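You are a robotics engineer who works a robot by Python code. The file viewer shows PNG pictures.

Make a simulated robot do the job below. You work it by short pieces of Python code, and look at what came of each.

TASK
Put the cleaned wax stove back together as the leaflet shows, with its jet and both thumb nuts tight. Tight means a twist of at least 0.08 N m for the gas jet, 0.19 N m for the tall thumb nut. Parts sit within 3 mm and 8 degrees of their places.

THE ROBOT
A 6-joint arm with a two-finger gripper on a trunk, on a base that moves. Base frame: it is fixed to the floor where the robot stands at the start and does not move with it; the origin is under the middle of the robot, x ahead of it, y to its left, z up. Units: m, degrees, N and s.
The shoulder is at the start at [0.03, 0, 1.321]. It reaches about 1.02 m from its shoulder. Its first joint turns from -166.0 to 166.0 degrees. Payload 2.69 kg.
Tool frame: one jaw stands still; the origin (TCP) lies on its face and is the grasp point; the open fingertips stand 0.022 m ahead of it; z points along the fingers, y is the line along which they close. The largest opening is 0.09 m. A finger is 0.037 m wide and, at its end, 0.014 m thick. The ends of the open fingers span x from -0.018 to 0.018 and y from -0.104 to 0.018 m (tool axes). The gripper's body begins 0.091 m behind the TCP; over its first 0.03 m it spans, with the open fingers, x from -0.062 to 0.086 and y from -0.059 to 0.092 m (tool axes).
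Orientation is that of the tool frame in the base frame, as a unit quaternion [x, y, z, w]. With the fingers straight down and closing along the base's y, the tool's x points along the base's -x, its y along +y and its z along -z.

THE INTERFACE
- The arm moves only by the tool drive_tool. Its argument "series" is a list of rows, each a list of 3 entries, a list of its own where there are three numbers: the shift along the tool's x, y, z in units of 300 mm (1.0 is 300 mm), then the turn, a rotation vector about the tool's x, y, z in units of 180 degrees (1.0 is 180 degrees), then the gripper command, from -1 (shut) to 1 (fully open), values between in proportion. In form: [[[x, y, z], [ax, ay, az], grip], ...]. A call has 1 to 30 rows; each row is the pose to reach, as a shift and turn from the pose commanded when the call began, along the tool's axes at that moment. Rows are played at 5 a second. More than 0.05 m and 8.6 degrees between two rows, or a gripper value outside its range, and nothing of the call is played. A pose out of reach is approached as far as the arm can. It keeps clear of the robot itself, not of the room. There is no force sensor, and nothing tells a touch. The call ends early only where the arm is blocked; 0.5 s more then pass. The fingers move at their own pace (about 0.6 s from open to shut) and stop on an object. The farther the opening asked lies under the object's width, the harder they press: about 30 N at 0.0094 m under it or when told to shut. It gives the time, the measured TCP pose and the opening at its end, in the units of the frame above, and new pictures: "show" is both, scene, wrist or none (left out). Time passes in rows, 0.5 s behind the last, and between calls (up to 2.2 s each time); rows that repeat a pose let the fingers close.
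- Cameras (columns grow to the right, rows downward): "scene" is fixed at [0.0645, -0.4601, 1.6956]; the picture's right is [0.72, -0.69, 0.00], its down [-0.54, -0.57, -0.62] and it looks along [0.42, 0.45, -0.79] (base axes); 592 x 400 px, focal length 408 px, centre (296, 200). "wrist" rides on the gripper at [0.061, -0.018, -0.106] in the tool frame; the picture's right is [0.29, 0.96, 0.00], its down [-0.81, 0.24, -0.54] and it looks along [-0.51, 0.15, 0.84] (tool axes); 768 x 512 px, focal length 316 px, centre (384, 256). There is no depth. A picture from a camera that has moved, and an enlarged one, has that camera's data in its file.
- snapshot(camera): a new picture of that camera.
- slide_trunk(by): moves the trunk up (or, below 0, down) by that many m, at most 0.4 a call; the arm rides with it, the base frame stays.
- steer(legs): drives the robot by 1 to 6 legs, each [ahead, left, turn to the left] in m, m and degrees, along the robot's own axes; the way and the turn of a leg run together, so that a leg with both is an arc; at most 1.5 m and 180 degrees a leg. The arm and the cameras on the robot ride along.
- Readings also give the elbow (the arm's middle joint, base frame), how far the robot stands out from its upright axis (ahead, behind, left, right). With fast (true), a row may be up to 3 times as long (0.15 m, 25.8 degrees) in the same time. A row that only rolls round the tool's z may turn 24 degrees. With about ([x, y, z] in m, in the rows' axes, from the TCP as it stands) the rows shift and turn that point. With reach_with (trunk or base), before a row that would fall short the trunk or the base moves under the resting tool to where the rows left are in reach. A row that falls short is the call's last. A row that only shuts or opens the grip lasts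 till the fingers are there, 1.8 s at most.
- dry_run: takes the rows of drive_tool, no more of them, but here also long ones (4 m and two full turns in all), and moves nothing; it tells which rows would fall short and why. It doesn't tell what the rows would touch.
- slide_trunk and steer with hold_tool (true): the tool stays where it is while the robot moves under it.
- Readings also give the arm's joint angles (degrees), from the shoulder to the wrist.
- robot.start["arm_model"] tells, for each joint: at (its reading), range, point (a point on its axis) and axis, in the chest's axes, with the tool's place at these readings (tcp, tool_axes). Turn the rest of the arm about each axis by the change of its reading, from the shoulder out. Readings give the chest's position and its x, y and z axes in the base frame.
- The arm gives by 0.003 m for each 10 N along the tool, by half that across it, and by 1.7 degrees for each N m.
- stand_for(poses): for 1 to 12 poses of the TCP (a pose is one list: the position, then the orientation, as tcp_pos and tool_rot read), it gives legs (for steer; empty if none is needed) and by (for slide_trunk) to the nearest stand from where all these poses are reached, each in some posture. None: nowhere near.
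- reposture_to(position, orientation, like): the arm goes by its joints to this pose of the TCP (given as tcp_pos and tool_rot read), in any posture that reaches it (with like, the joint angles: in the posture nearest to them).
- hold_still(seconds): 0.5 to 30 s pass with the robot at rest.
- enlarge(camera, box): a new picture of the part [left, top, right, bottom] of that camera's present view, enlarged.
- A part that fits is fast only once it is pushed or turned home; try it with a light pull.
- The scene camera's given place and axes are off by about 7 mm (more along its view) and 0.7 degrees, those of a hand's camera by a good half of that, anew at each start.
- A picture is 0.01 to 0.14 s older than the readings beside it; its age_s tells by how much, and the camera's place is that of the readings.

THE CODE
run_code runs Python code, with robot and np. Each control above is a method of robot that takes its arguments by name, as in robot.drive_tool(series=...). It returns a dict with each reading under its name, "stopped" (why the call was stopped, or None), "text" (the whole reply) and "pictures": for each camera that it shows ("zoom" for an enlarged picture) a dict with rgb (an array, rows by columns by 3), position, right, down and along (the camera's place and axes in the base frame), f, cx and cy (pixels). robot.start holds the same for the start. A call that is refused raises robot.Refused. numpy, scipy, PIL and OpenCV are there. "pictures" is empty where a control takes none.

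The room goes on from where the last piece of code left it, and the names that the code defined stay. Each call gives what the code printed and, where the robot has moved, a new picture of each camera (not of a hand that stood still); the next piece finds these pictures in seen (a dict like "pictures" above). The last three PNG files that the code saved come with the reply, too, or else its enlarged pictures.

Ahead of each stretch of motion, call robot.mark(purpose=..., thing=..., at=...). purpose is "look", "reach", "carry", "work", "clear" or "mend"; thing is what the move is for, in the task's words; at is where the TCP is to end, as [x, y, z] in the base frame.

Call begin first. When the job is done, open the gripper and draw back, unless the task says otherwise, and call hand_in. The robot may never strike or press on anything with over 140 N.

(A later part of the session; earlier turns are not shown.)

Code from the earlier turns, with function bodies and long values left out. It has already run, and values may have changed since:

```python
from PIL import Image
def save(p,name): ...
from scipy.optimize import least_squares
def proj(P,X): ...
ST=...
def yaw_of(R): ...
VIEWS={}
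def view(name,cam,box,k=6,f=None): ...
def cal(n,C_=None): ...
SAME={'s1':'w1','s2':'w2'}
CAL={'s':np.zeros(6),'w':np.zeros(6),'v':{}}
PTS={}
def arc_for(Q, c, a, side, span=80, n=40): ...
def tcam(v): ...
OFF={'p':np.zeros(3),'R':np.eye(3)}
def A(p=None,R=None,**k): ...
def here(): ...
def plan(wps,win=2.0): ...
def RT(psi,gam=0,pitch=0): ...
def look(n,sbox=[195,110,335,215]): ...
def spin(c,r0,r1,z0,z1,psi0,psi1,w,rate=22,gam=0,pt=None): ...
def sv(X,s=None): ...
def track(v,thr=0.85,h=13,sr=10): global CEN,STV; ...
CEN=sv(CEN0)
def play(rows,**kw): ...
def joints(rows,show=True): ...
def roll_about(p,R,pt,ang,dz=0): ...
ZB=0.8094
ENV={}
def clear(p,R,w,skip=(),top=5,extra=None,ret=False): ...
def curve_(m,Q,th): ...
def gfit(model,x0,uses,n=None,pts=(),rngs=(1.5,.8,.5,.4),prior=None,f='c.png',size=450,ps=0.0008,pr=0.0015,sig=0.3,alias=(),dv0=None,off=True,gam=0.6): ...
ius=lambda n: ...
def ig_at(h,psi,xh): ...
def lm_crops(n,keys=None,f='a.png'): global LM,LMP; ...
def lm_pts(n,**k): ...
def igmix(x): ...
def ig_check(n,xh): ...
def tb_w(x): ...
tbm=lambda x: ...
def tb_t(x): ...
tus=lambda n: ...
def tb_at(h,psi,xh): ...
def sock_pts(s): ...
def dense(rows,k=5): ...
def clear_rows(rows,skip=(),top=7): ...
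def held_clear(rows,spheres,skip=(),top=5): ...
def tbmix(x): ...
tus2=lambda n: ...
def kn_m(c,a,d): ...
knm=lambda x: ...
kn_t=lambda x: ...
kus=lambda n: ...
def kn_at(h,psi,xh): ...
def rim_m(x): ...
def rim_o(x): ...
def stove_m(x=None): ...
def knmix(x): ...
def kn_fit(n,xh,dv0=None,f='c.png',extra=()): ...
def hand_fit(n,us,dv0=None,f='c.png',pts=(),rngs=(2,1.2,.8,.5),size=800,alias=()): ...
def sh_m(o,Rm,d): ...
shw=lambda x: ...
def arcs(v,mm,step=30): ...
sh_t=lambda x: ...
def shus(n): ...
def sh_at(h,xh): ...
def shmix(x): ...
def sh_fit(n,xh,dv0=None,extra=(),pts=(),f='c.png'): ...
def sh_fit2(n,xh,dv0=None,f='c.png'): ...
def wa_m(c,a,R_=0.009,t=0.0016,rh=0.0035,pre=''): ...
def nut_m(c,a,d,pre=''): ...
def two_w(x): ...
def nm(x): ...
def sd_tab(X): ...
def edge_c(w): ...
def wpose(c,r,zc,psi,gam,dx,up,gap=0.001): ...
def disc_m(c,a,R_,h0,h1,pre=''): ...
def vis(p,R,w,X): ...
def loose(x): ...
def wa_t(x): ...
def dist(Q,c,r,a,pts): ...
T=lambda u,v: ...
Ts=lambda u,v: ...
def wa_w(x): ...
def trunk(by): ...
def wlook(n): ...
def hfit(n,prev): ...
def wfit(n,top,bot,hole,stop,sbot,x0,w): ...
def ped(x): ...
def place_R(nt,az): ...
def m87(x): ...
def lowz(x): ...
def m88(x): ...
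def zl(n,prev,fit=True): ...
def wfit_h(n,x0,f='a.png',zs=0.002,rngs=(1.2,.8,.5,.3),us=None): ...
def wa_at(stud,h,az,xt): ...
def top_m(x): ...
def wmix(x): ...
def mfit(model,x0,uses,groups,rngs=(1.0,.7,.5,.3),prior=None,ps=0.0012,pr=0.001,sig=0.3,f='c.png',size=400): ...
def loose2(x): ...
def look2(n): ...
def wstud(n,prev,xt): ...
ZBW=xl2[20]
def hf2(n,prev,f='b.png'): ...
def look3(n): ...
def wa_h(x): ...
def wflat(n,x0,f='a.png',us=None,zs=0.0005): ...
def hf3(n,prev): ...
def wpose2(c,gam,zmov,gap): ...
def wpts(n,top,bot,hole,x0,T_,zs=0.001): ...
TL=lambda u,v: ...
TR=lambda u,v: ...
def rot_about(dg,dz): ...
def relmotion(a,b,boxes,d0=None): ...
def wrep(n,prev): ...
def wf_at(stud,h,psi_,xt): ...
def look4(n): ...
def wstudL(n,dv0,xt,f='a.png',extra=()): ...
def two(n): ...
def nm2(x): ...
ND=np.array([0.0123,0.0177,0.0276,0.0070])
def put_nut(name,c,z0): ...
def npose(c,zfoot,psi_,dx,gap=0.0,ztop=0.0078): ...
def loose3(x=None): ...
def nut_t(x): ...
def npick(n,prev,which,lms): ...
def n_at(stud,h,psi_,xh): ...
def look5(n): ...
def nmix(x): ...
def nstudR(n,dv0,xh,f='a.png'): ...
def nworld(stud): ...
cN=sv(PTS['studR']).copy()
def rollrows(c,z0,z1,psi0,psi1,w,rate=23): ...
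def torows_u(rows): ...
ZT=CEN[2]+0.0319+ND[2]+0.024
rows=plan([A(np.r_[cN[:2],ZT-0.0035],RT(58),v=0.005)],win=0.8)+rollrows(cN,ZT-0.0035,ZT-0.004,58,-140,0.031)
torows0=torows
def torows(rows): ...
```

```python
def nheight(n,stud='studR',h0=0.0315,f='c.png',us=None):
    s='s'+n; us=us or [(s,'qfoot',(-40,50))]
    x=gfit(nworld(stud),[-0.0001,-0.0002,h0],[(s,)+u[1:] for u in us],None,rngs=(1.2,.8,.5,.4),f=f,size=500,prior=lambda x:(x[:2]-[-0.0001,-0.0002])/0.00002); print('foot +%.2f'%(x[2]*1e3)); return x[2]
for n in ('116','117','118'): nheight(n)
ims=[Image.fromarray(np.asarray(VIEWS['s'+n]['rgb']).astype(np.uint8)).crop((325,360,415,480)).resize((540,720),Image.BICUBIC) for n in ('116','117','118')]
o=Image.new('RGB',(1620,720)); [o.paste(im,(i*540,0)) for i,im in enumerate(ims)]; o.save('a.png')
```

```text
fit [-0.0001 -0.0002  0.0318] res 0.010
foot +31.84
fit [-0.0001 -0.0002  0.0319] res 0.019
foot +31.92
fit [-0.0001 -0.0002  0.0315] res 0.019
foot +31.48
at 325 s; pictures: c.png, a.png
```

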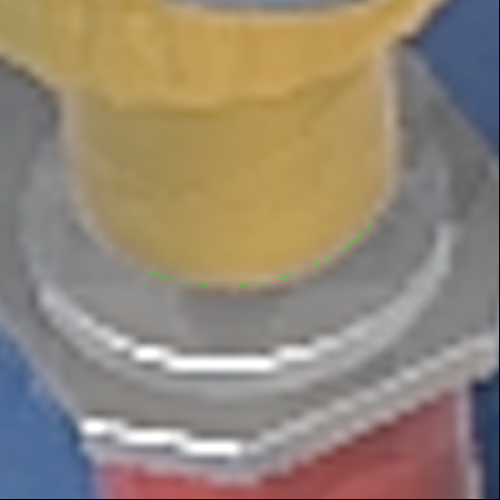

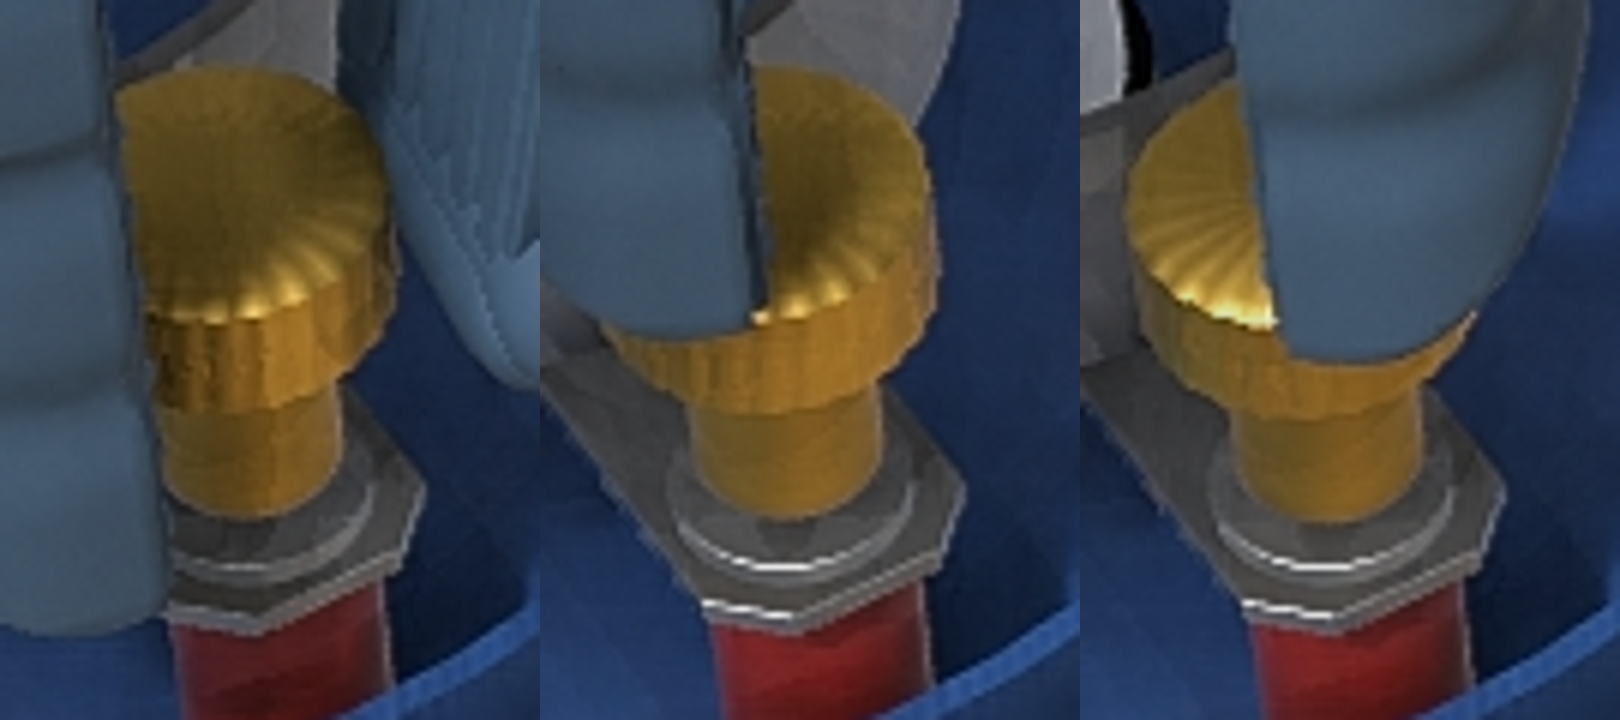

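```python
def tipstroke(c,zc,psi_hi,psi_lo,press=0.0048,drop=0.0008,lift=0.003,w=0.031):
    """zc: actual TCP height at touch"""
    ps=yaw_of(here()[1]); 
    up=A(np.r_[c[:2],zc+lift],RT(ps)); back=[(up['p'],up['R'],w)]+rollrows(c,zc+lift,zc+lift,ps,psi_hi,w)
    dn=A(np.r_[c[:2],zc-press],RT(psi_hi)); fw=[(dn['p'],dn['R'],w)]+rollrows(c,zc-press,zc-press-drop,psi_hi,psi_lo,w)
    return back,fw
zc=0.9268+OFF['p'][2]
back,fw=tipstroke(cN,zc,184,-148); print(len(back),len(fw)); joints(back+fw)
print(robot.dry_run(series=torows(back))['text'])
play(back); play(fw); look5('119'); track('s119'); nheight('119',h0=0.0307)
```

```text
17 17
34 rows; q min [ -16.   34.    0.  119.   -1.   26. -167.] max [-16.  35.   0. 119.  -1.  27. 165.] end [-16.  35.   0. 119.  -1.  26. 165.] max step [ 0.  1.  0.  0.  0.  1. 23.] err 0.0
every row is in reach
t 328.5 tcp [0.4781 0.1269 0.9291] yaw -175.8 open 0.0304 | meas-cmd mm [-0.5 -1.9 -0.7] deg [ 0.13 -0.01  0.32] q [-15.8, 34.0, 0.0, 119.5, 0.1, 26.3, -168.5] 
t 332.2 tcp [0.4788 0.1279 0.9266] yaw -148.1 open 0.0304 | meas-cmd mm [ 0.2 -0.9  5.4] deg [-0.24 -0.36  0.02] q [-16.0, 34.6, 0.0, 119.4, -0.8, 25.6, 164.7] 
stove shift mm [ -9.03 -21.49] turn deg -3.25 17 feat, res 0.17
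fit [-0.0001 -0.0002  0.0306] res 0.022
foot +30.64
at 332 s; pictures: scene, wrist, c.png
```

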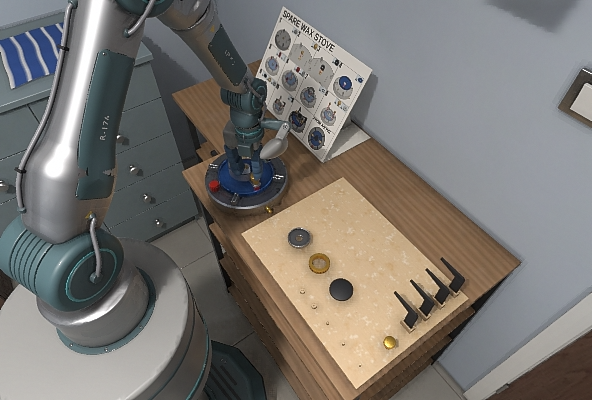

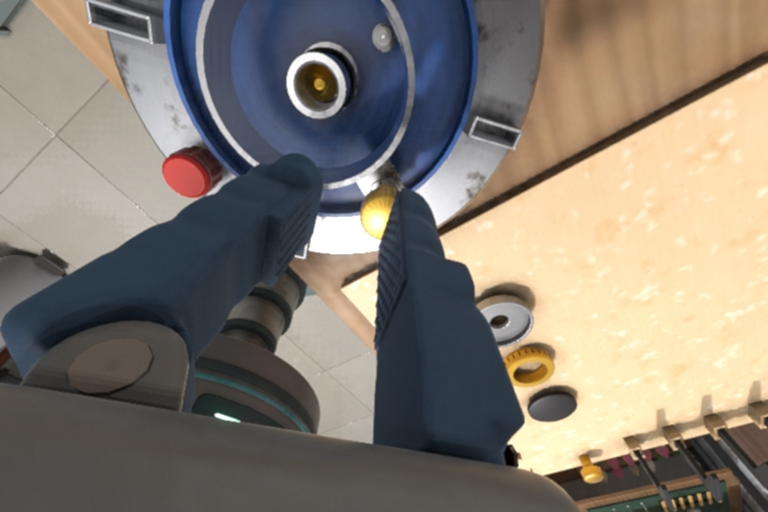

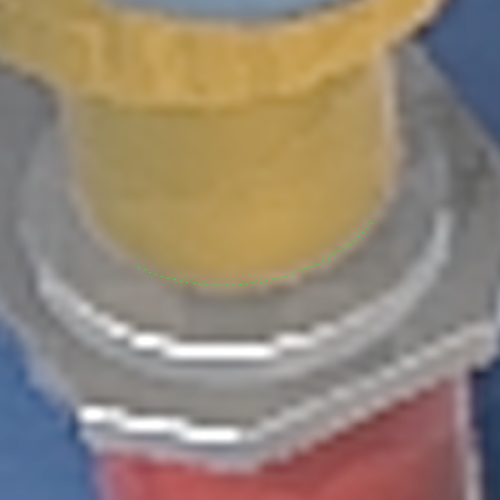

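```python
HN=0.03064; k=120
for i in range(2):
    zc=0.9268+OFF['p'][2]+(HN-0.0313)
    back,fw=tipstroke(cN,zc,184,-148); play(back); play(fw); n=str(k); k+=1; look5(n); track('s'+n); h=nheight(n,h0=HN-0.0008)
    if h>HN-0.0005: HN=h; break
    HN=h
```

```text
t 336.1 tcp [0.477  0.1271 0.9299] yaw -176.2 open 0.0304 | meas-cmd mm [-1.6 -1.7  0.8] deg [-0.1   0.1  -0.14] q [-15.9, 34.1, 0.0, 119.4, -0.4, 26.5, -167.5] 
t 339.9 tcp [0.4774 0.1276 0.9248] yaw -148.1 open 0.0304 | meas-cmd mm [-1.2 -1.2  4.3] deg [-0.16 -0.21  0.02] q [-16.1, 34.8, 0.0, 119.3, -1.0, 25.7, 165.0] 
stove shift mm [ -9.03 -21.52] turn deg -3.25 18 feat, res 0.19
fit [-0.0001 -0.0002  0.03  ] res 0.030
foot +30.04
t 343.7 tcp [0.4773 0.1268 0.9301] yaw -175.6 open 0.0304 | meas-cmd mm [-1.3 -2.   1.6] deg [ 0.13 -0.01  0.44] q [-15.9, 34.1, 0.0, 119.5, -0.2, 26.2, -168.2] 
t 347.4 tcp [0.4789 0.1275 0.9248] yaw -148.0 open 0.0304 | meas-cmd mm [ 0.3 -1.3  4.9] deg [ 0.09 -0.26  0.13] q [-15.9, 34.9, 0.0, 119.3, -0.4, 25.5, 164.3] 
stove shift mm [ -9.01 -21.53] turn deg -3.24 17 feat, res 0.11
fit [-0.0001 -0.0002  0.027 ] res 0.052
foot +27.01
at 347 s; pictures: scene, wrist, c.png
```

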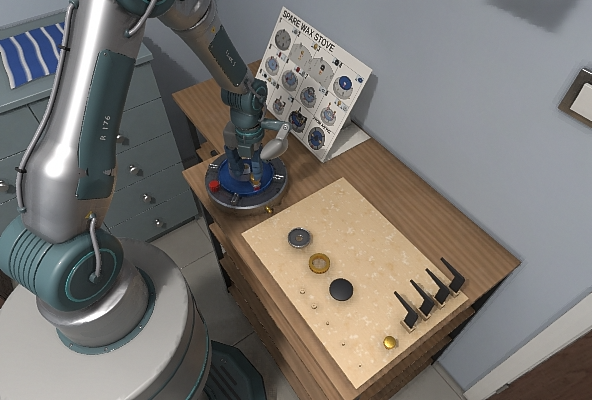

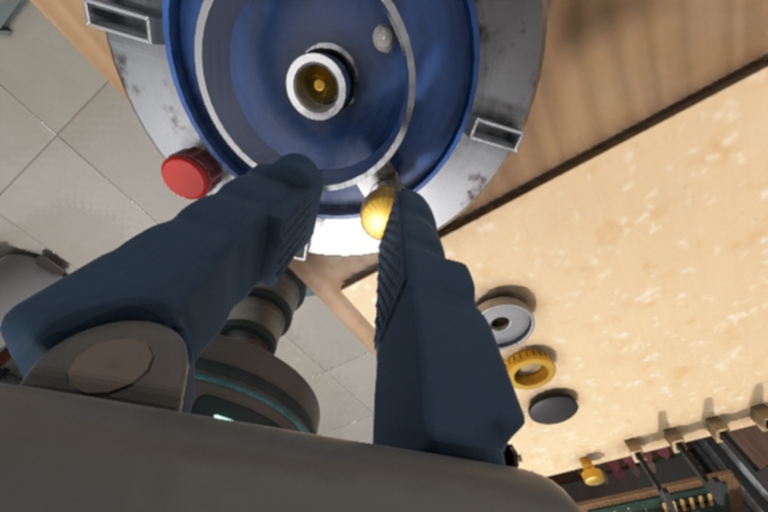

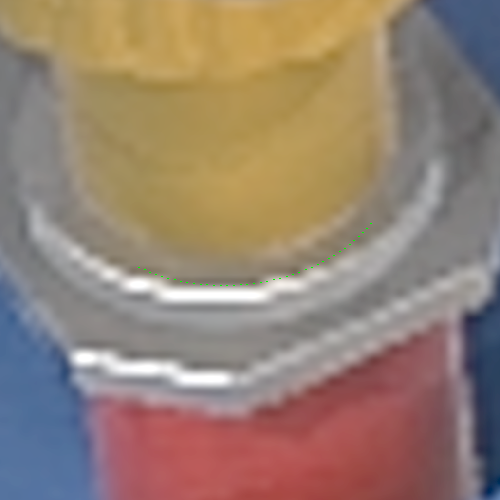

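```python
from scipy.ndimage import map_coordinates,gaussian_filter
def ncol(n,stud='studR',cur='qfoot',side=(-35,35),hs=np.arange(0.0255,0.034,0.00005),show_=False):
    Q=cal('s'+n); im=np.asarray(Q['rgb']).astype(float); Y=gaussian_filter((im[...,0]-im[...,2])/(im.sum(2)+30),0.7); out=[]
    for h in hs:
        mm=nworld(stud)([-0.0001,-0.0002,h])[cur]; uv=curve_(mm,Q,arc_for(Q,mm[0],mm[2],side)); out.append(map_coordinates(Y,[uv[:,1],uv[:,0]],order=1).mean())
    out=np.array(out); lo,hi=out[:8].mean(),out[-8:].mean(); g=np.gradient(gaussian_filter(out,3)); g=np.abs(g); i=g.argmax(); m=g>0.5*g[i]
    return (hs*g*m).sum()/(g*m).sum()
for n in ('116','117','118','119','120','121'): print(n,'%.2f'%(ncol(n)*1e3),'%.2f'%(ncol(n,cur='qht',side=(-150,-120))*1e3))
ims=[Image.fromarray(np.asarray(VIEWS['s'+n]['rgb']).astype(np.uint8)).crop((325,360,415,480)).resize((450,600),Image.BICUBIC) for n in ('118','119','120','121')]
o=Image.new('RGB',(1800,600)); [o.paste(im,(i*450,0)) for i,im in enumerate(ims)]; o.save('a.png')
```

```text
116 32.19 31.96
117 32.16 32.90
118 31.61 31.55
119 30.76 30.67
120 29.40 29.69
121 28.39 28.70
at 347 s; pictures: a.png
```

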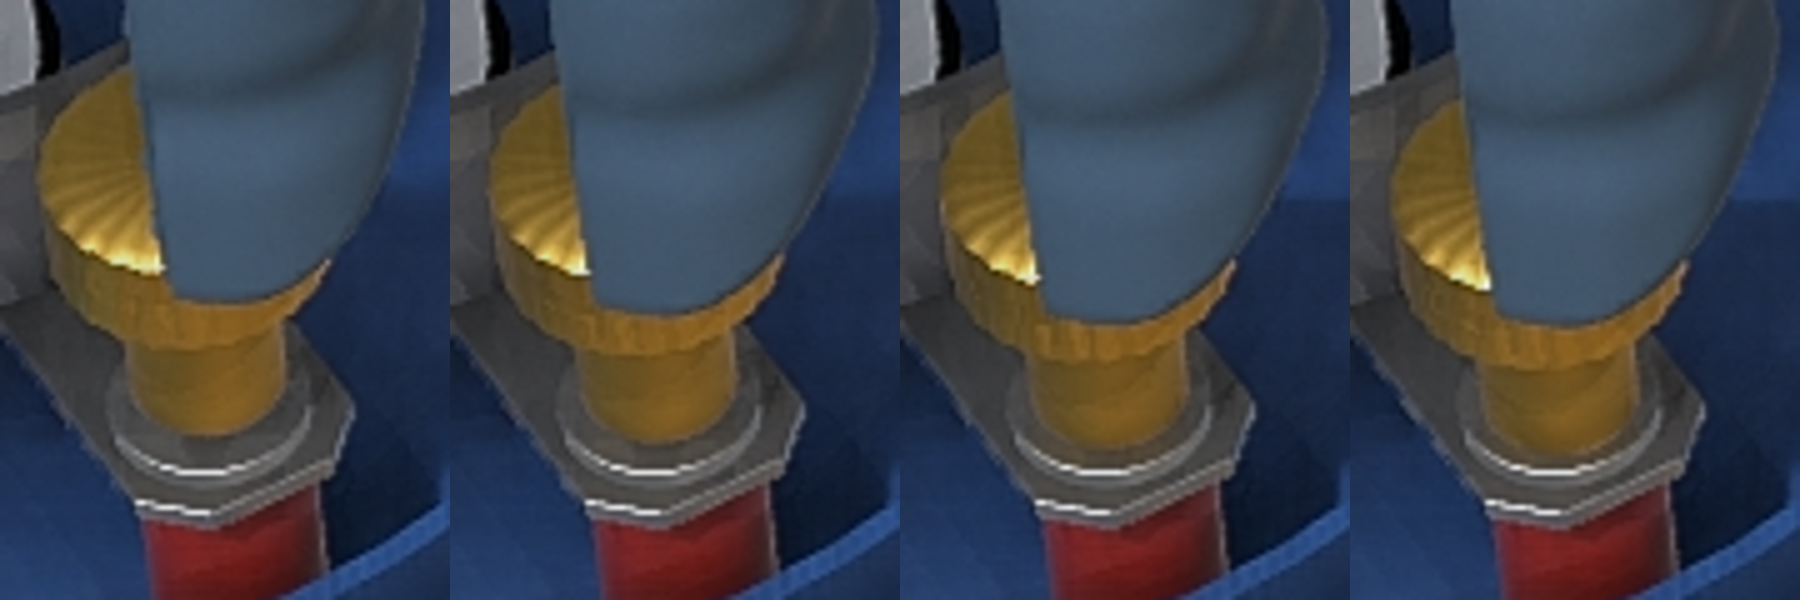

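```python
HN=0.0287
zc=0.9268+OFF['p'][2]+(HN-0.0313)
back,fw=tipstroke(cN,zc,184,-148,press=0.0055); play(back); play(fw); look5('122'); track('s122')
for n in ('121','122'): print(n,'%.2f'%(ncol(n)*1e3),'%.2f'%(ncol(n,cur='qht',side=(-150,-120))*1e3))
def strip(ns,box=(325,360,415,480),k=5,pre='s',f='a.png'):
    W_,H_=int((box[2]-box[0])*k),int((box[3]-box[1])*k)
    ims=[Image.fromarray(np.asarray(VIEWS[pre+n]['rgb']).astype(np.uint8)).crop(box).resize((W_,H_),Image.BICUBIC) for n in ns]
    o=Image.new('RGB',(W_*len(ns),H_)); [o.paste(im,(i*W_,0)) for i,im in enumerate(ims)]; o.save(f)
strip(('120','121','122')); strip(('120','121','122'),(230,30,600,420),1.5,'z','b.png')
```

```text
t 351.3 tcp [0.478  0.1286 0.9269] yaw -176.1 open 0.0304 | meas-cmd mm [-0.6 -0.2 -0.3] deg [ 0.01  0.22 -0.02] q [-15.9, 34.4, 0.0, 119.4, -0.2, 26.2, -167.8] 
t 355.1 tcp [0.4816 0.1275 0.9243] yaw -148.0 open 0.0304 | meas-cmd mm [ 3.  -1.3  6.4] deg [-0.13 -0.32  0.13] q [-15.8, 35.0, 0.0, 119.1, -0.5, 25.4, 164.3] 
stove shift mm [ -8.99 -21.54] turn deg -3.26 18 feat, res 0.20
121 28.39 28.74
122 27.78 28.24
at 355 s; pictures: scene, wrist, a.png, b.png
```

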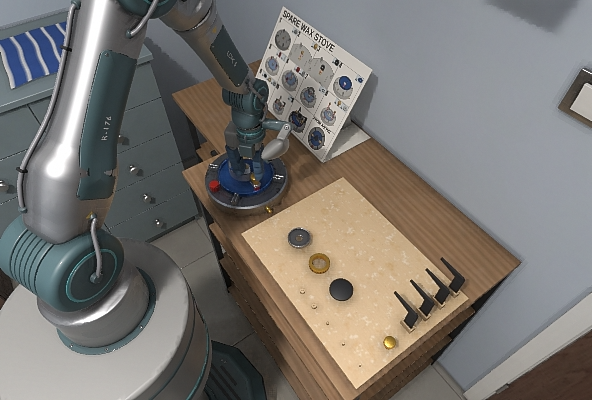

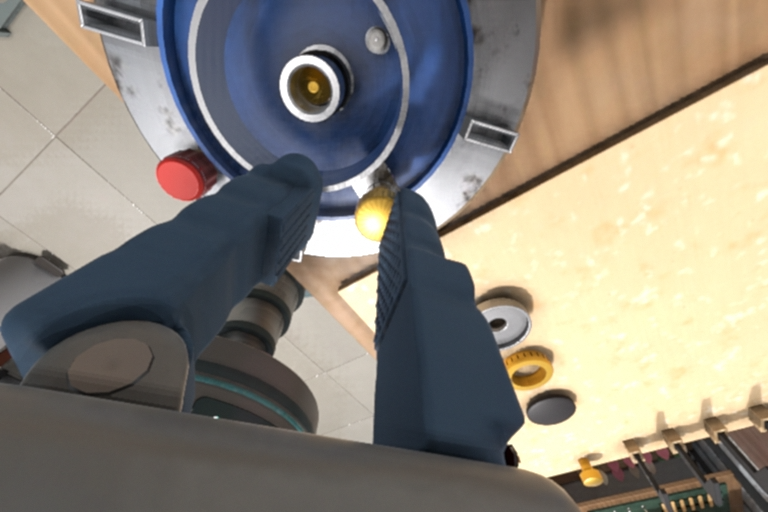

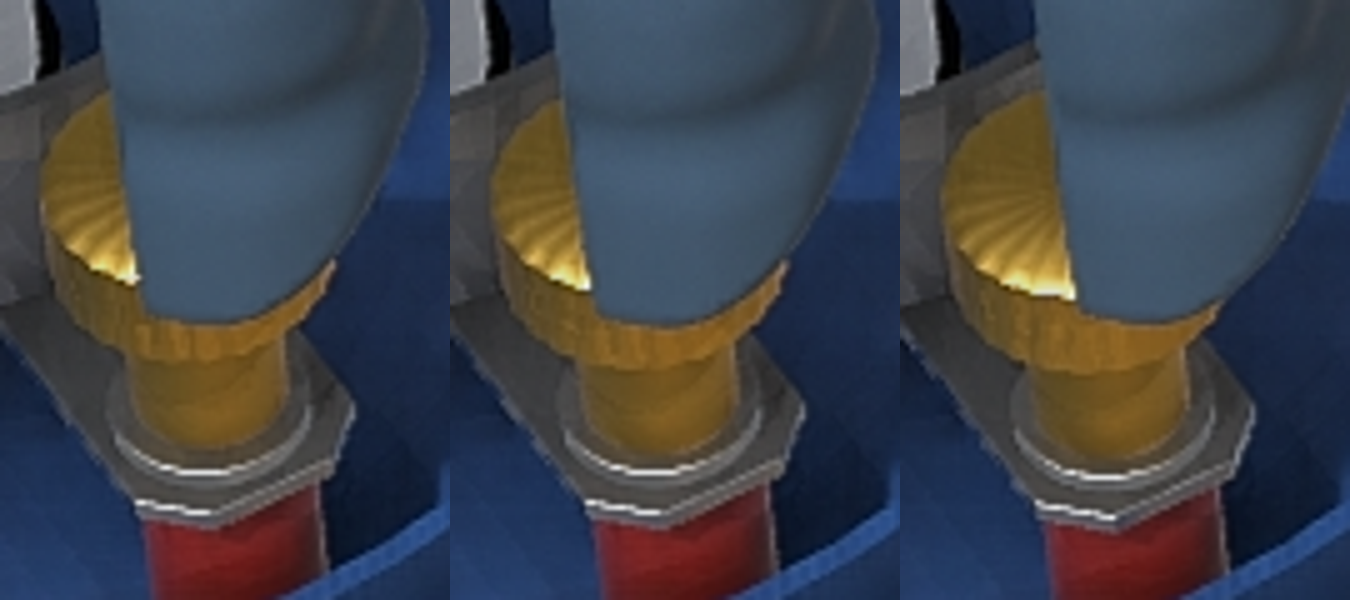

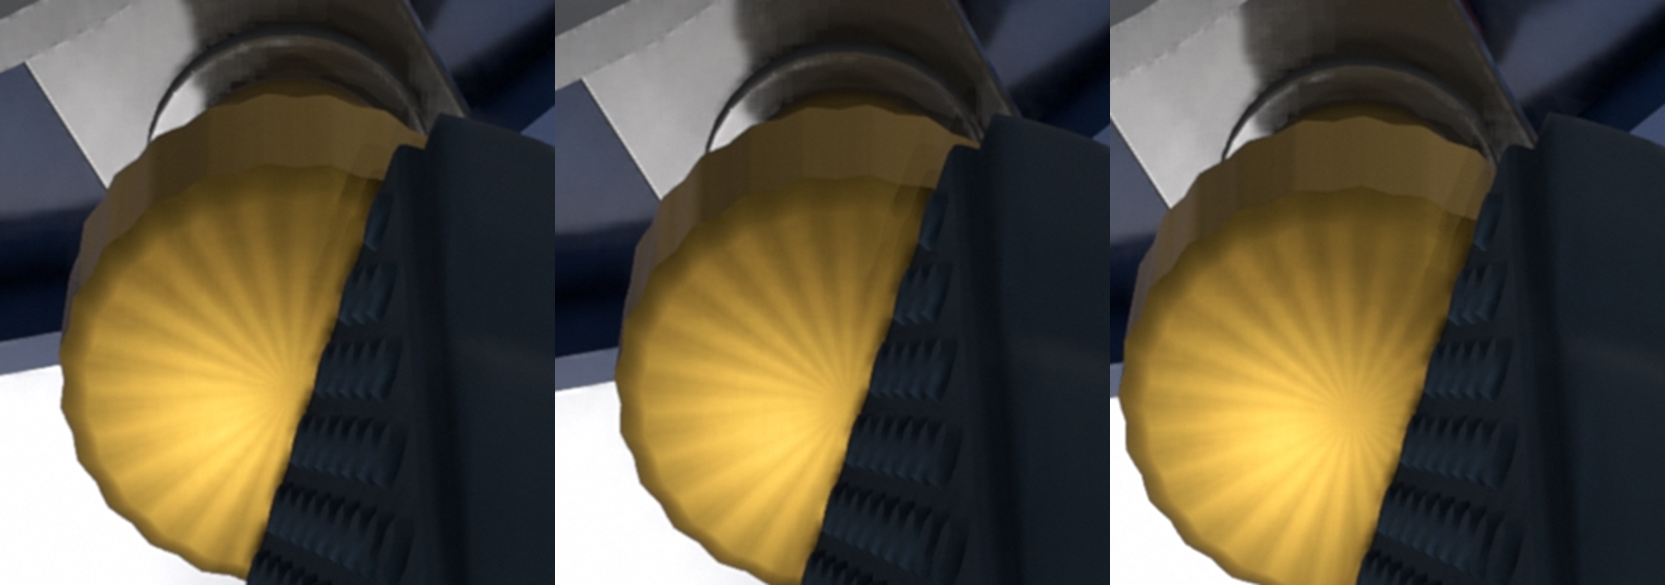

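```python
cN=sv(PTS['studR']).copy(); ZF=CEN[2]+0.0280; put_nut('nutR',cN,ZF)
for dx in (0.005,0.007):
  for ps in range(-70,-135,-8):
    p,R=npose(cN,ZF,ps,dx); print(dx,ps,end=' '); o=clear(p,R,0.0234,skip=('nutR','studR'),ret=True)[:2]; o2=clear(p+R[:,1]*0.002,R,0.031,skip=('nutR','studR'),ret=True)[:2]; print(o,o2)
```

```text
0.005 -70 [(np.float64(-14.1), 'table', 'mid'), (np.float64(-1.1), 'ring', 'fixed')] [(np.float64(-14.0), 'table', 'back'), (np.float64(-1.5), 'ring', 'fixed')]
0.005 -78 [(np.float64(-14.1), 'table', 'mid'), (np.float64(2.0), 'ring', 'fixed')] [(np.float64(-14.0), 'table', 'back'), (np.float64(1.9), 'ring', 'fixed')]
0.005 -86 [(np.float64(-14.1), 'table', 'mid'), (np.float64(4.9), 'ring', 'fixed')] [(np.float64(-14.0), 'table', 'back'), (np.float64(4.9), 'ring', 'fixed')]
0.005 -94 [(np.float64(-14.1), 'table', 'mid'), (np.float64(6.9), 'ring', 'fixed')] [(np.float64(-14.0), 'table', 'back'), (np.float64(7.2), 'ring', 'fixed')]
0.005 -102 [(np.float64(-14.1), 'table', 'mid'), (np.float64(7.5), 'ring', 'tip')] [(np.float64(-14.0), 'table', 'back'), (np.float64(9.6), 'ring', 'fixed')]
0.005 -110 [(np.float64(-14.1), 'table', 'mid'), (np.float64(4.3), 'ring', 'tip')] [(np.float64(-14.0), 'table', 'back'), (np.float64(5.7), 'ring', 'tip')]
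0.005 -118 [(np.float64(-14.1), 'table', 'mid'), (np.float64(1.1), 'ring', 'tip')] [(np.float64(-14.0), 'table', 'back'), (np.float64(1.7), 'ring', 'tip')]
0.005 -126 [(np.float64(-14.1), 'table', 'mid'), (np.float64(-1.8), 'ring', 'tip')] [(np.float64(-14.0), 'table', 'back'), (np.float64(-2.2), 'ring', 'tip')]
0.005 -134 [(np.float64(-14.1), 'table', 'mid'), (np.float64(-4.3), 'ring', 'tip')] [(np.float64(-14.0), 'table', 'back'), (np.float64(-5.5), 'ring', 'tip')]
0.007 -70 [(np.float64(-14.1), 'table', 'mid'), (np.float64(0.8), 'ring', 'fixed')] [(np.float64(-14.0), 'table', 'back'), (np.float64(0.5), 'ring', 'fixed')]
0.007 -78 [(np.float64(-14.1), 'table', 'mid'), (np.float64(4.0), 'ring', 'fixed')] [(np.float64(-14.0), 'table', 'back'), (np.float64(3.9), 'ring', 'fixed')]
0.007 -86 [(np.float64(-14.1), 'table', 'mid'), (np.float64(6.9), 'ring', 'fixed')] [(np.float64(-14.0), 'table', 'back'), (np.float64(6.9), 'ring', 'fixed')]
0.007 -94 [(np.float64(-14.1), 'table', 'mid'), (np.float64(8.9), 'ring', 'fixed')] [(np.float64(-14.0), 'table', 'back'), (np.float64(9.1), 'ring', 'fixed')]
0.007 -102 [(np.float64(-14.1), 'table', 'mid'), (np.float64(9.4), 'ring', 'tip')] [(np.float64(-14.0), 'table', 'back'), (np.float64(11.5), 'ring', 'tip')]
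0.007 -110 [(np.float64(-14.1), 'table', 'mid'), (np.float64(6.2), 'ring', 'tip')] [(np.float64(-14.0), 'table', 'back'), (np.float64(7.5), 'ring', 'tip')]
0.007 -118 [(np.float64(-14.1), 'table', 'mid'), (np.float64(3.0), 'ring', 'tip')] [(np.float64(-14.0), 'table', 'back'), (np.float64(3.6), 'ring', 'tip')]
0.007 -126 [(np.float64(-14.1), 'table', 'mid'), (np.float64(-0.0), 'ring', 'tip')] [(np.float64(-14.0), 'table', 'back'), (np.float64(-0.3), 'ring', 'tip')]
0.007 -134 [(np.float64(-14.1), 'table', 'mid'), (np.float64(-2.8), 'ring', 'tip')] [(np.float64(-14.0), 'table', 'back'), (np.float64(-3.9), 'ring', 'tip')]
at 355 s; pictures: none, as the robot has not moved
```

```python
import types
def names_of(co):
    s=set(co.co_names)
    for c in co.co_consts:
        if isinstance(c,types.CodeType): s|=names_of(c)
    return s
allf={k_:v for k_,v in list(globals().items())+[('ENV.'+a,b) for a,b in ENV.items()] if isinstance(v,types.FunctionType)}
for nm in ('ZT','ZF','HN','ZT0','cN','zc','k','n','h','us','sv_','ptop','back','fw','strip'):
    print(nm,[k_ for k_,v in allf.items() if nm in names_of(v.__code__) and v.__globals__ is globals()])
ZT=0.7977
print(ZB,ZBW)
```

```text
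ZT ['lying', 'sp_both', 'rim_m', 'ENV.table']
ZF []
HN []
ZT0 []
cN []
zc []
k []
n []
h []
us []
sv_ []
ptop []
back []
fw []
strip []
0.8094 0.8095559703139978
at 355 s; pictures: none, as the robot has not moved
```

```python
def to_pinch(c,zf,psi1,dx,zc,gap=0.0025,w=0.031,lift=0.004):
    ps=yaw_of(here()[1]); p1,R1=npose(c,zf,psi1,dx,gap)
    up=A(np.r_[c[:2],zc+lift],RT(ps)); rows=[(up['p'],up['R'],w)]+rollrows(c,zc+lift,zc+lift,ps,psi1,w)
    keep=dict(ST); ST['p'],ST['R'],ST['w']=rows[-1]
    rows+=plan([A(np.r_[p1[:2],zc+lift],R1,v=0.012),A(p1,R1,v=0.009)],win=0.8); ST.update(keep); return rows,p1
zc=0.9268+OFF['p'][2]+(0.0282-0.0313)
rows,p1=to_pinch(cN,ZF,-80,0.007,zc)
for r_ in rows: print(((r_[0]+OFF['p']-cN)*1e3).round(1),end=' '); clear(r_[0]+OFF['p'],OFF['R']@r_[1],0.031,top=2,skip=('studR',))
print(robot.dry_run(series=torows(rows))['text'])
```

```text
[ 0.   0.  46.2] nutR/fixed 7.7  ring/edge 15.4
[ 0.   0.  46.2] nutR/fixed 7.7  ring/edge 15.4
[ 0.   0.  46.2] nutR/fixed 7.7  ring/fixed 14.0
[ 0.   0.  46.2] nutR/fixed 7.7  ring/fixed 13.5
[ 0.   0.  46.2] nutR/fixed 7.7  ring/fixed 13.5
[ 6.2 -1.7 46.2] nutR/fixed 7.7  ring/fixed 13.6
[15.1 -4.1 44.8] nutR/fixed 6.8  ring/fixed 13.2
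[15.8 -4.3 36.9] nutR/fixed 1.8  ring/fixed 7.0
[15.8 -4.3 28.5] nutR/fixed 1.8  ring/fixed 4.8
[15.8 -4.3 23.8] nutR/fixed 1.8  ring/fixed 4.8
every row is in reach
at 355 s; pictures: scene, wrist
```

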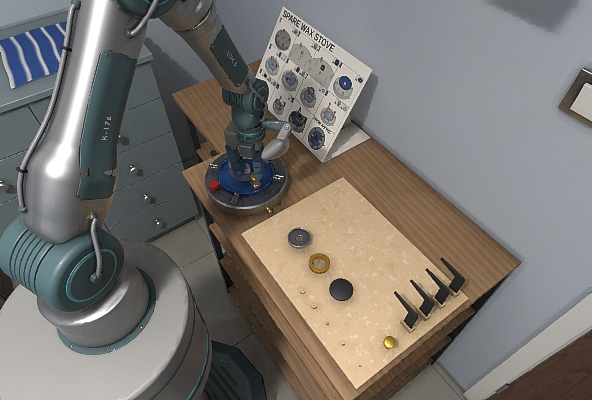

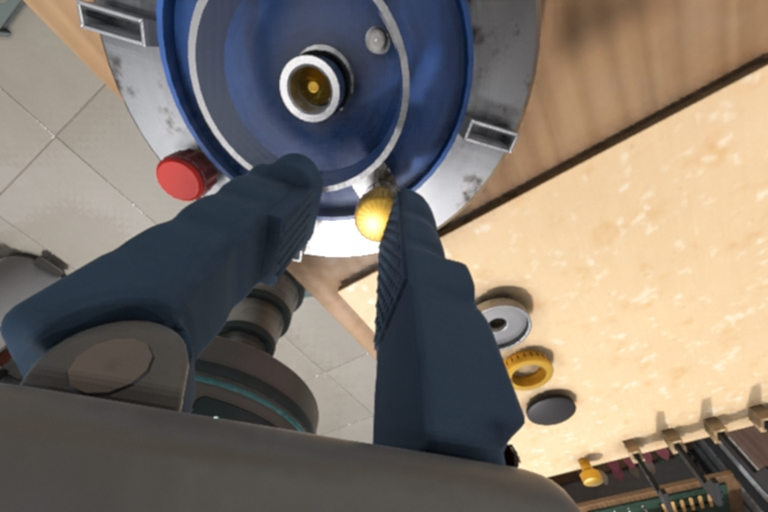

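```python
robot.mark(purpose='reach',thing='thumb nut',at=[float(v) for v in p1])
play(rows); look(n:='123'); view('z'+n,'wrist',[320,170,430,290],6); SAME['z'+n]='w'+n; track('s'+n)
draw=lambda n,mod,x,nm:None
save(VIEWS['z123'],'a.png'); save(VIEWS['s123'],'b.png')
```

```text
t 357.4 tcp [0.4945 0.1224 0.9063] yaw -80.0 open 0.0304 | meas-cmd mm [ 0.1 -2.1  1.1] deg [-0.42 -0.14  0.06] q [-15.0, 38.2, 0.0, 116.5, -1.1, 25.2, 96.0] 
stove shift mm [ -8.95 -21.52] turn deg -3.27 23 feat, res 0.28
at 357 s; pictures: scene, wrist, a.png, b.png
```

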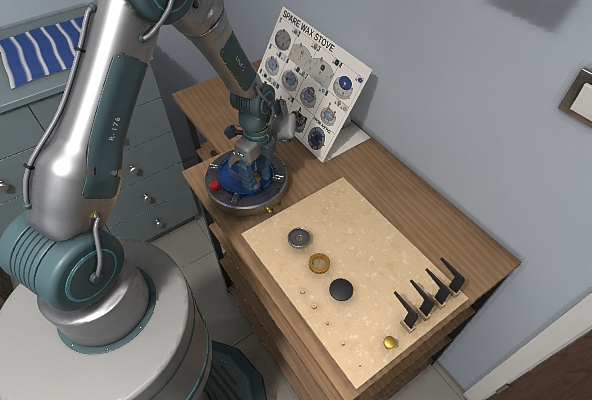

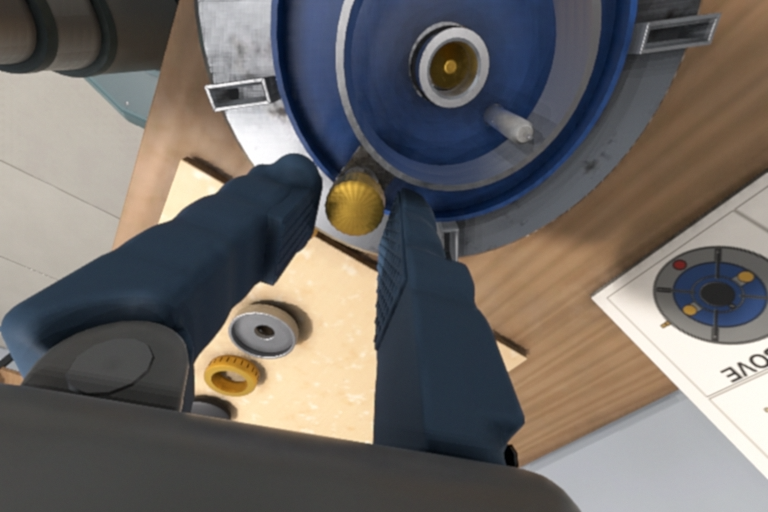

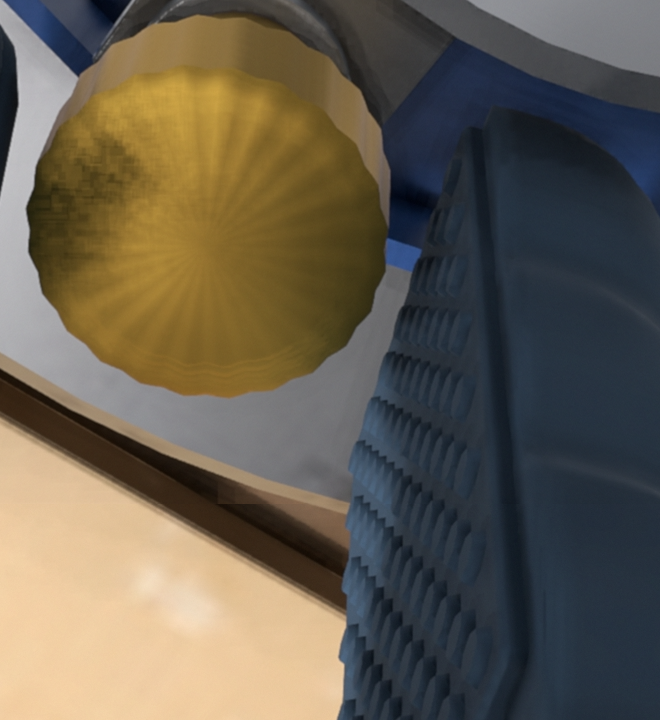

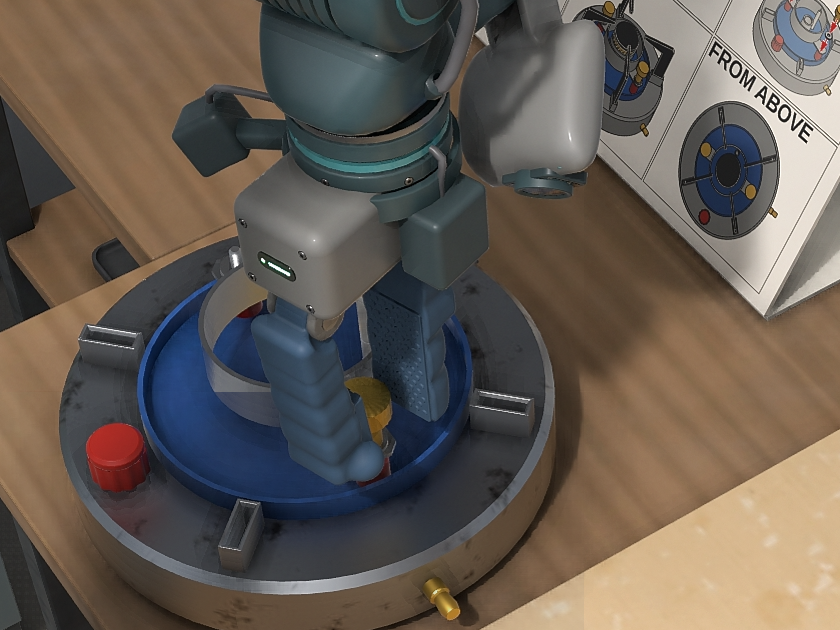

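```python
def look6(n): look(n); view('z'+n,'wrist',[315,160,415,260],6); SAME['z'+n]='w'+n
def knurl(n,c,zt,N=None,rr=np.arange(0.0115,0.0131,0.00005),full=False):
    """phase of the rim lobes in the world"""
    Q=cal('z'+n); im=np.asarray(Q['rgb']).astype(float); G=gaussian_filter(im.sum(2),0.7); th=np.radians(np.arange(0,360,0.5)); out=[]
    for r in np.arange(0.006,0.0112,0.0004):
        uv=np.array([proj(Q,np.r_[c[0]+r*np.cos(t),c[1]+r*np.sin(t),zt]) for t in th]); out.append(map_coordinates(G,[uv[:,1],uv[:,0]],order=1,mode='nearest'))
    return np.array(out)
def nfit(n,stud,dv0,us,h=0.0282,f='a.png',off=True):
    w='w'+n; z='z'+n
    x=gfit(nworld(stud),[-0.0001,-0.0002,h],[((w if u[0]=='w' else z if u[0]=='z' else 's'+n),)+u[1:] for u in us],n,dv0=dv0,alias=[z],rngs=(1.6,1.2,.8,.5,.4),f=f,size=600,ps=0.0015,pr=0.002,prior=lambda x:np.r_[(x[:2]-[-0.0001,-0.0002])/0.0002,(x[2]-h)/0.0002],off=off)
    p,R=cal(w)['tool']; c=np.r_[sv(PTS[stud])[:2]+x[:2],CEN[2]+x[2]+ND[2]]; print('head top in tool',(R.T@(c-p)*1e3).round(2),'yaw %.2f'%yaw_of(R)); return c
view('z123','wrist',[315,160,415,260],6); SAME['z123']='w123'
US=[('z','qht',(0,359)),('z','qhb',(-50,50)),('w','shtop',(130,320)),('w','tbtop',(0,359)),('w','ttop',(215,330)),('w','ttop',(120,160))]
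c=nfit('123','studR',CAL['v']['w117'],US)
K=knurl('123',c,c[2]); Kd=K-gaussian_filter(K,(0,14),mode='wrap'); F=np.abs(np.fft.rfft(Kd.mean(0))); print(F.argsort()[::-1][:5],F[18:30].round(0))
```

```text
fit [-0.0002 -0.0001  0.0281] res 0.049 dv [0.54 1.11 0.01] [-0.08  0.13  0.05]
OFF [ 1.2  -0.69  0.75] [-0.44 -0.    0.15]
head top in tool [  7.26 -16.07   7.61] yaw -79.92
[25 24 20 23 19] [ 765. 1150. 1258. 1035.  836. 1184. 1290. 2731.  527.  908.  987.  609.]
at 357 s; pictures: a.png
```

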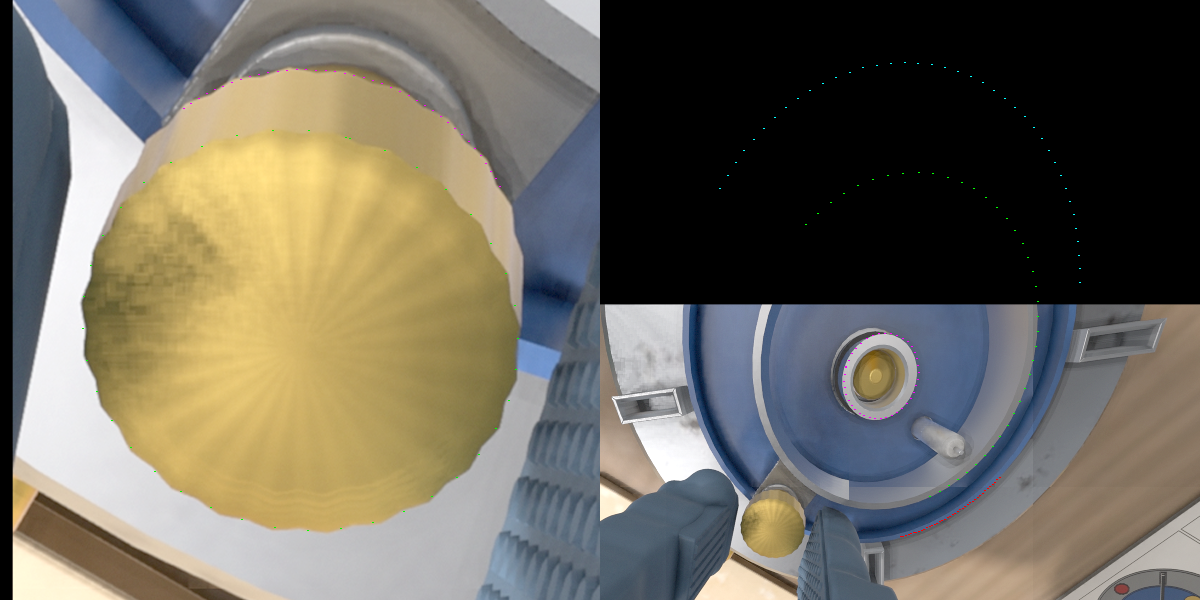

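```python
cT=c.copy(); p2,R2=npose(cT,cT[2]-ND[2],-80,0.007,-0.0003); a=A(p2,R2)
robot.mark(purpose='work',thing='thumb nut',at=[float(v) for v in p2])
play([(a['p'],a['R'],0.031),(a['p'],a['R'],0.0265),(a['p'],a['R'],0.021),(a['p'],a['R'],0.010),(a['p'],a['R'],0.010)]); look6('124'); track('s124')
US=[('z','qht',(0,359)),('z','qhb',(-50,50)),('w','shtop',(0,359)),('w','tbtop',(0,359)),('w','ttop',(0,359))]
c=nfit('124','studR',CAL['v']['w123'],US,off=False)
```

```text
t 358.7 tcp [0.4915 0.1211 0.9053] yaw -80.0 open 0.0231 | meas-cmd mm [ 1.2 -2.8 -0.1] deg [-0.06 -0.62  0.13] q [-14.7, 37.6, 0.0, 117.9, 0.4, 23.8, 94.4] 
stove shift mm [ -8.93 -21.51] turn deg -3.29 19 feat, res 0.17
fit [-0.      0.0002  0.0281] res 0.062 dv [0.09 1.16 0.41] [0.04 0.   0.01]
head top in tool [  7.37 -11.97   7.42] yaw -80.05
at 359 s; pictures: scene, wrist, a.png
```

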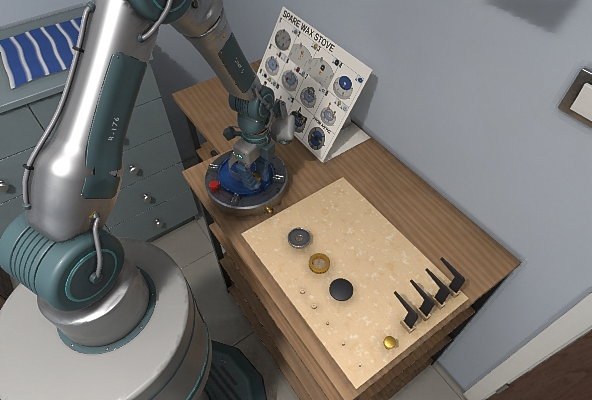

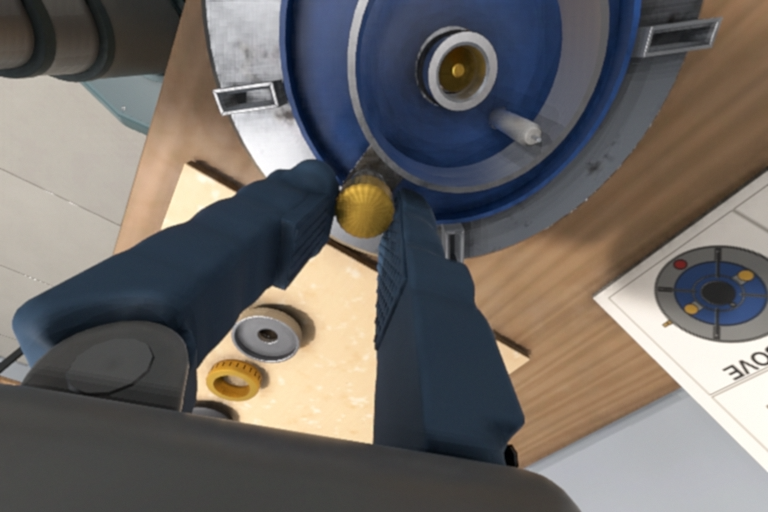

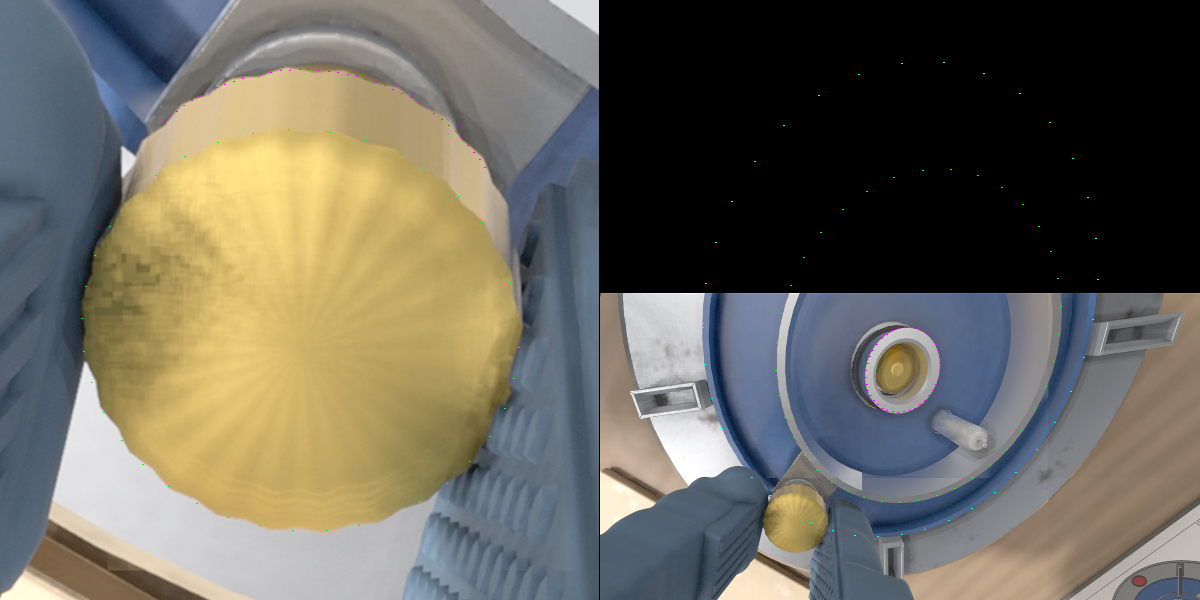

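```python
def kphase(n,ct=None):
    """centre and lobe phase of the head's top rim in the tool frame (deg, about tool z)"""
    Q=tcam('z'+n); im=np.asarray(Q['rgb']).astype(float); G=gaussian_filter(im,(0.8,0.8,0)); ct=np.array(ct,float)
    th=np.radians(np.r_[-62:62:0.7,118:242:0.7]); rr=np.arange(0.0113,0.0133,0.00003)
    for it in range(3):
        P_=ct[None,None]+np.stack([np.outer(np.cos(th),rr),np.outer(np.sin(th),rr),np.zeros((len(th),len(rr)))],-1); d=P_-Q['position']
        u=Q['cx']+Q['f']*(d@Q['right'])/(d@Q['along']); v=Q['cy']+Q['f']*(d@Q['down'])/(d@Q['along'])
        I=np.stack([map_coordinates(G[...,c_],[v,u],order=1,mode='nearest') for c_ in range(3)],-1); g=np.linalg.norm(np.gradient(I,axis=1),axis=2); g=np.clip(g-0.6*g.max(1,keepdims=True),0,None); re=(g*rr).sum(1)/g.sum(1)
        B=np.stack([np.ones_like(th),np.cos(th),np.sin(th),np.cos(2*th),np.sin(2*th),np.cos(25*th),np.sin(25*th)],1)
        co=least_squares(lambda a:(B@a-re*1e3),np.r_[12.3,np.zeros(6)],loss='cauchy',f_scale=0.06).x; ct[:2]+=co[1:3]/1e3
    ph=np.degrees(np.arctan2(co[6],co[5]))/25; print(n,'centre',(ct*1e3).round(2),'R %.2f amp %.3f phase %.2f'%(co[0],np.hypot(*co[5:]),ph%14.4)); return ct,ph
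kphase('123',[0.00726,-0.01607,0.0076]); ct,ph=kphase('124',[0.00737,-0.01197,0.0074])
def twist(ct,angs,w=0.010):
    rows=[]
    for a_ in angs:
        p_,R_=roll_about(ST['p'],ST['R'],ct,a_); rows.append((p_,R_,w))
    return rows
play(twist(ct,(2,6,10,12))); look6('125'); track('s125'); ct,ph=kphase('125',ct); strip(('124','125'),(0,0,600,600),1.2,'z','b.png')
```

```text
123 centre [  7.19 -16.     7.6 ] R 12.24 amp 0.084 phase 1.60
124 centre [  7.36 -11.78   7.4 ] R 12.29 amp 0.107 phase 2.01
t 360.0 tcp [0.4886 0.1201 0.9052] yaw -92.1 open 0.0231 | meas-cmd mm [-0.3 -1.3 -0.2] deg [ 0.04 -0.33  0.05] q [-14.4, 37.5, 0.0, 118.2, 0.7, 23.8, 105.8] 
stove shift mm [ -9.28 -21.63] turn deg -3.48 18 feat, res 0.21
125 centre [  7.52 -11.94   7.4 ] R 12.29 amp 0.066 phase 0.01
at 360 s; pictures: scene, wrist, b.png
```

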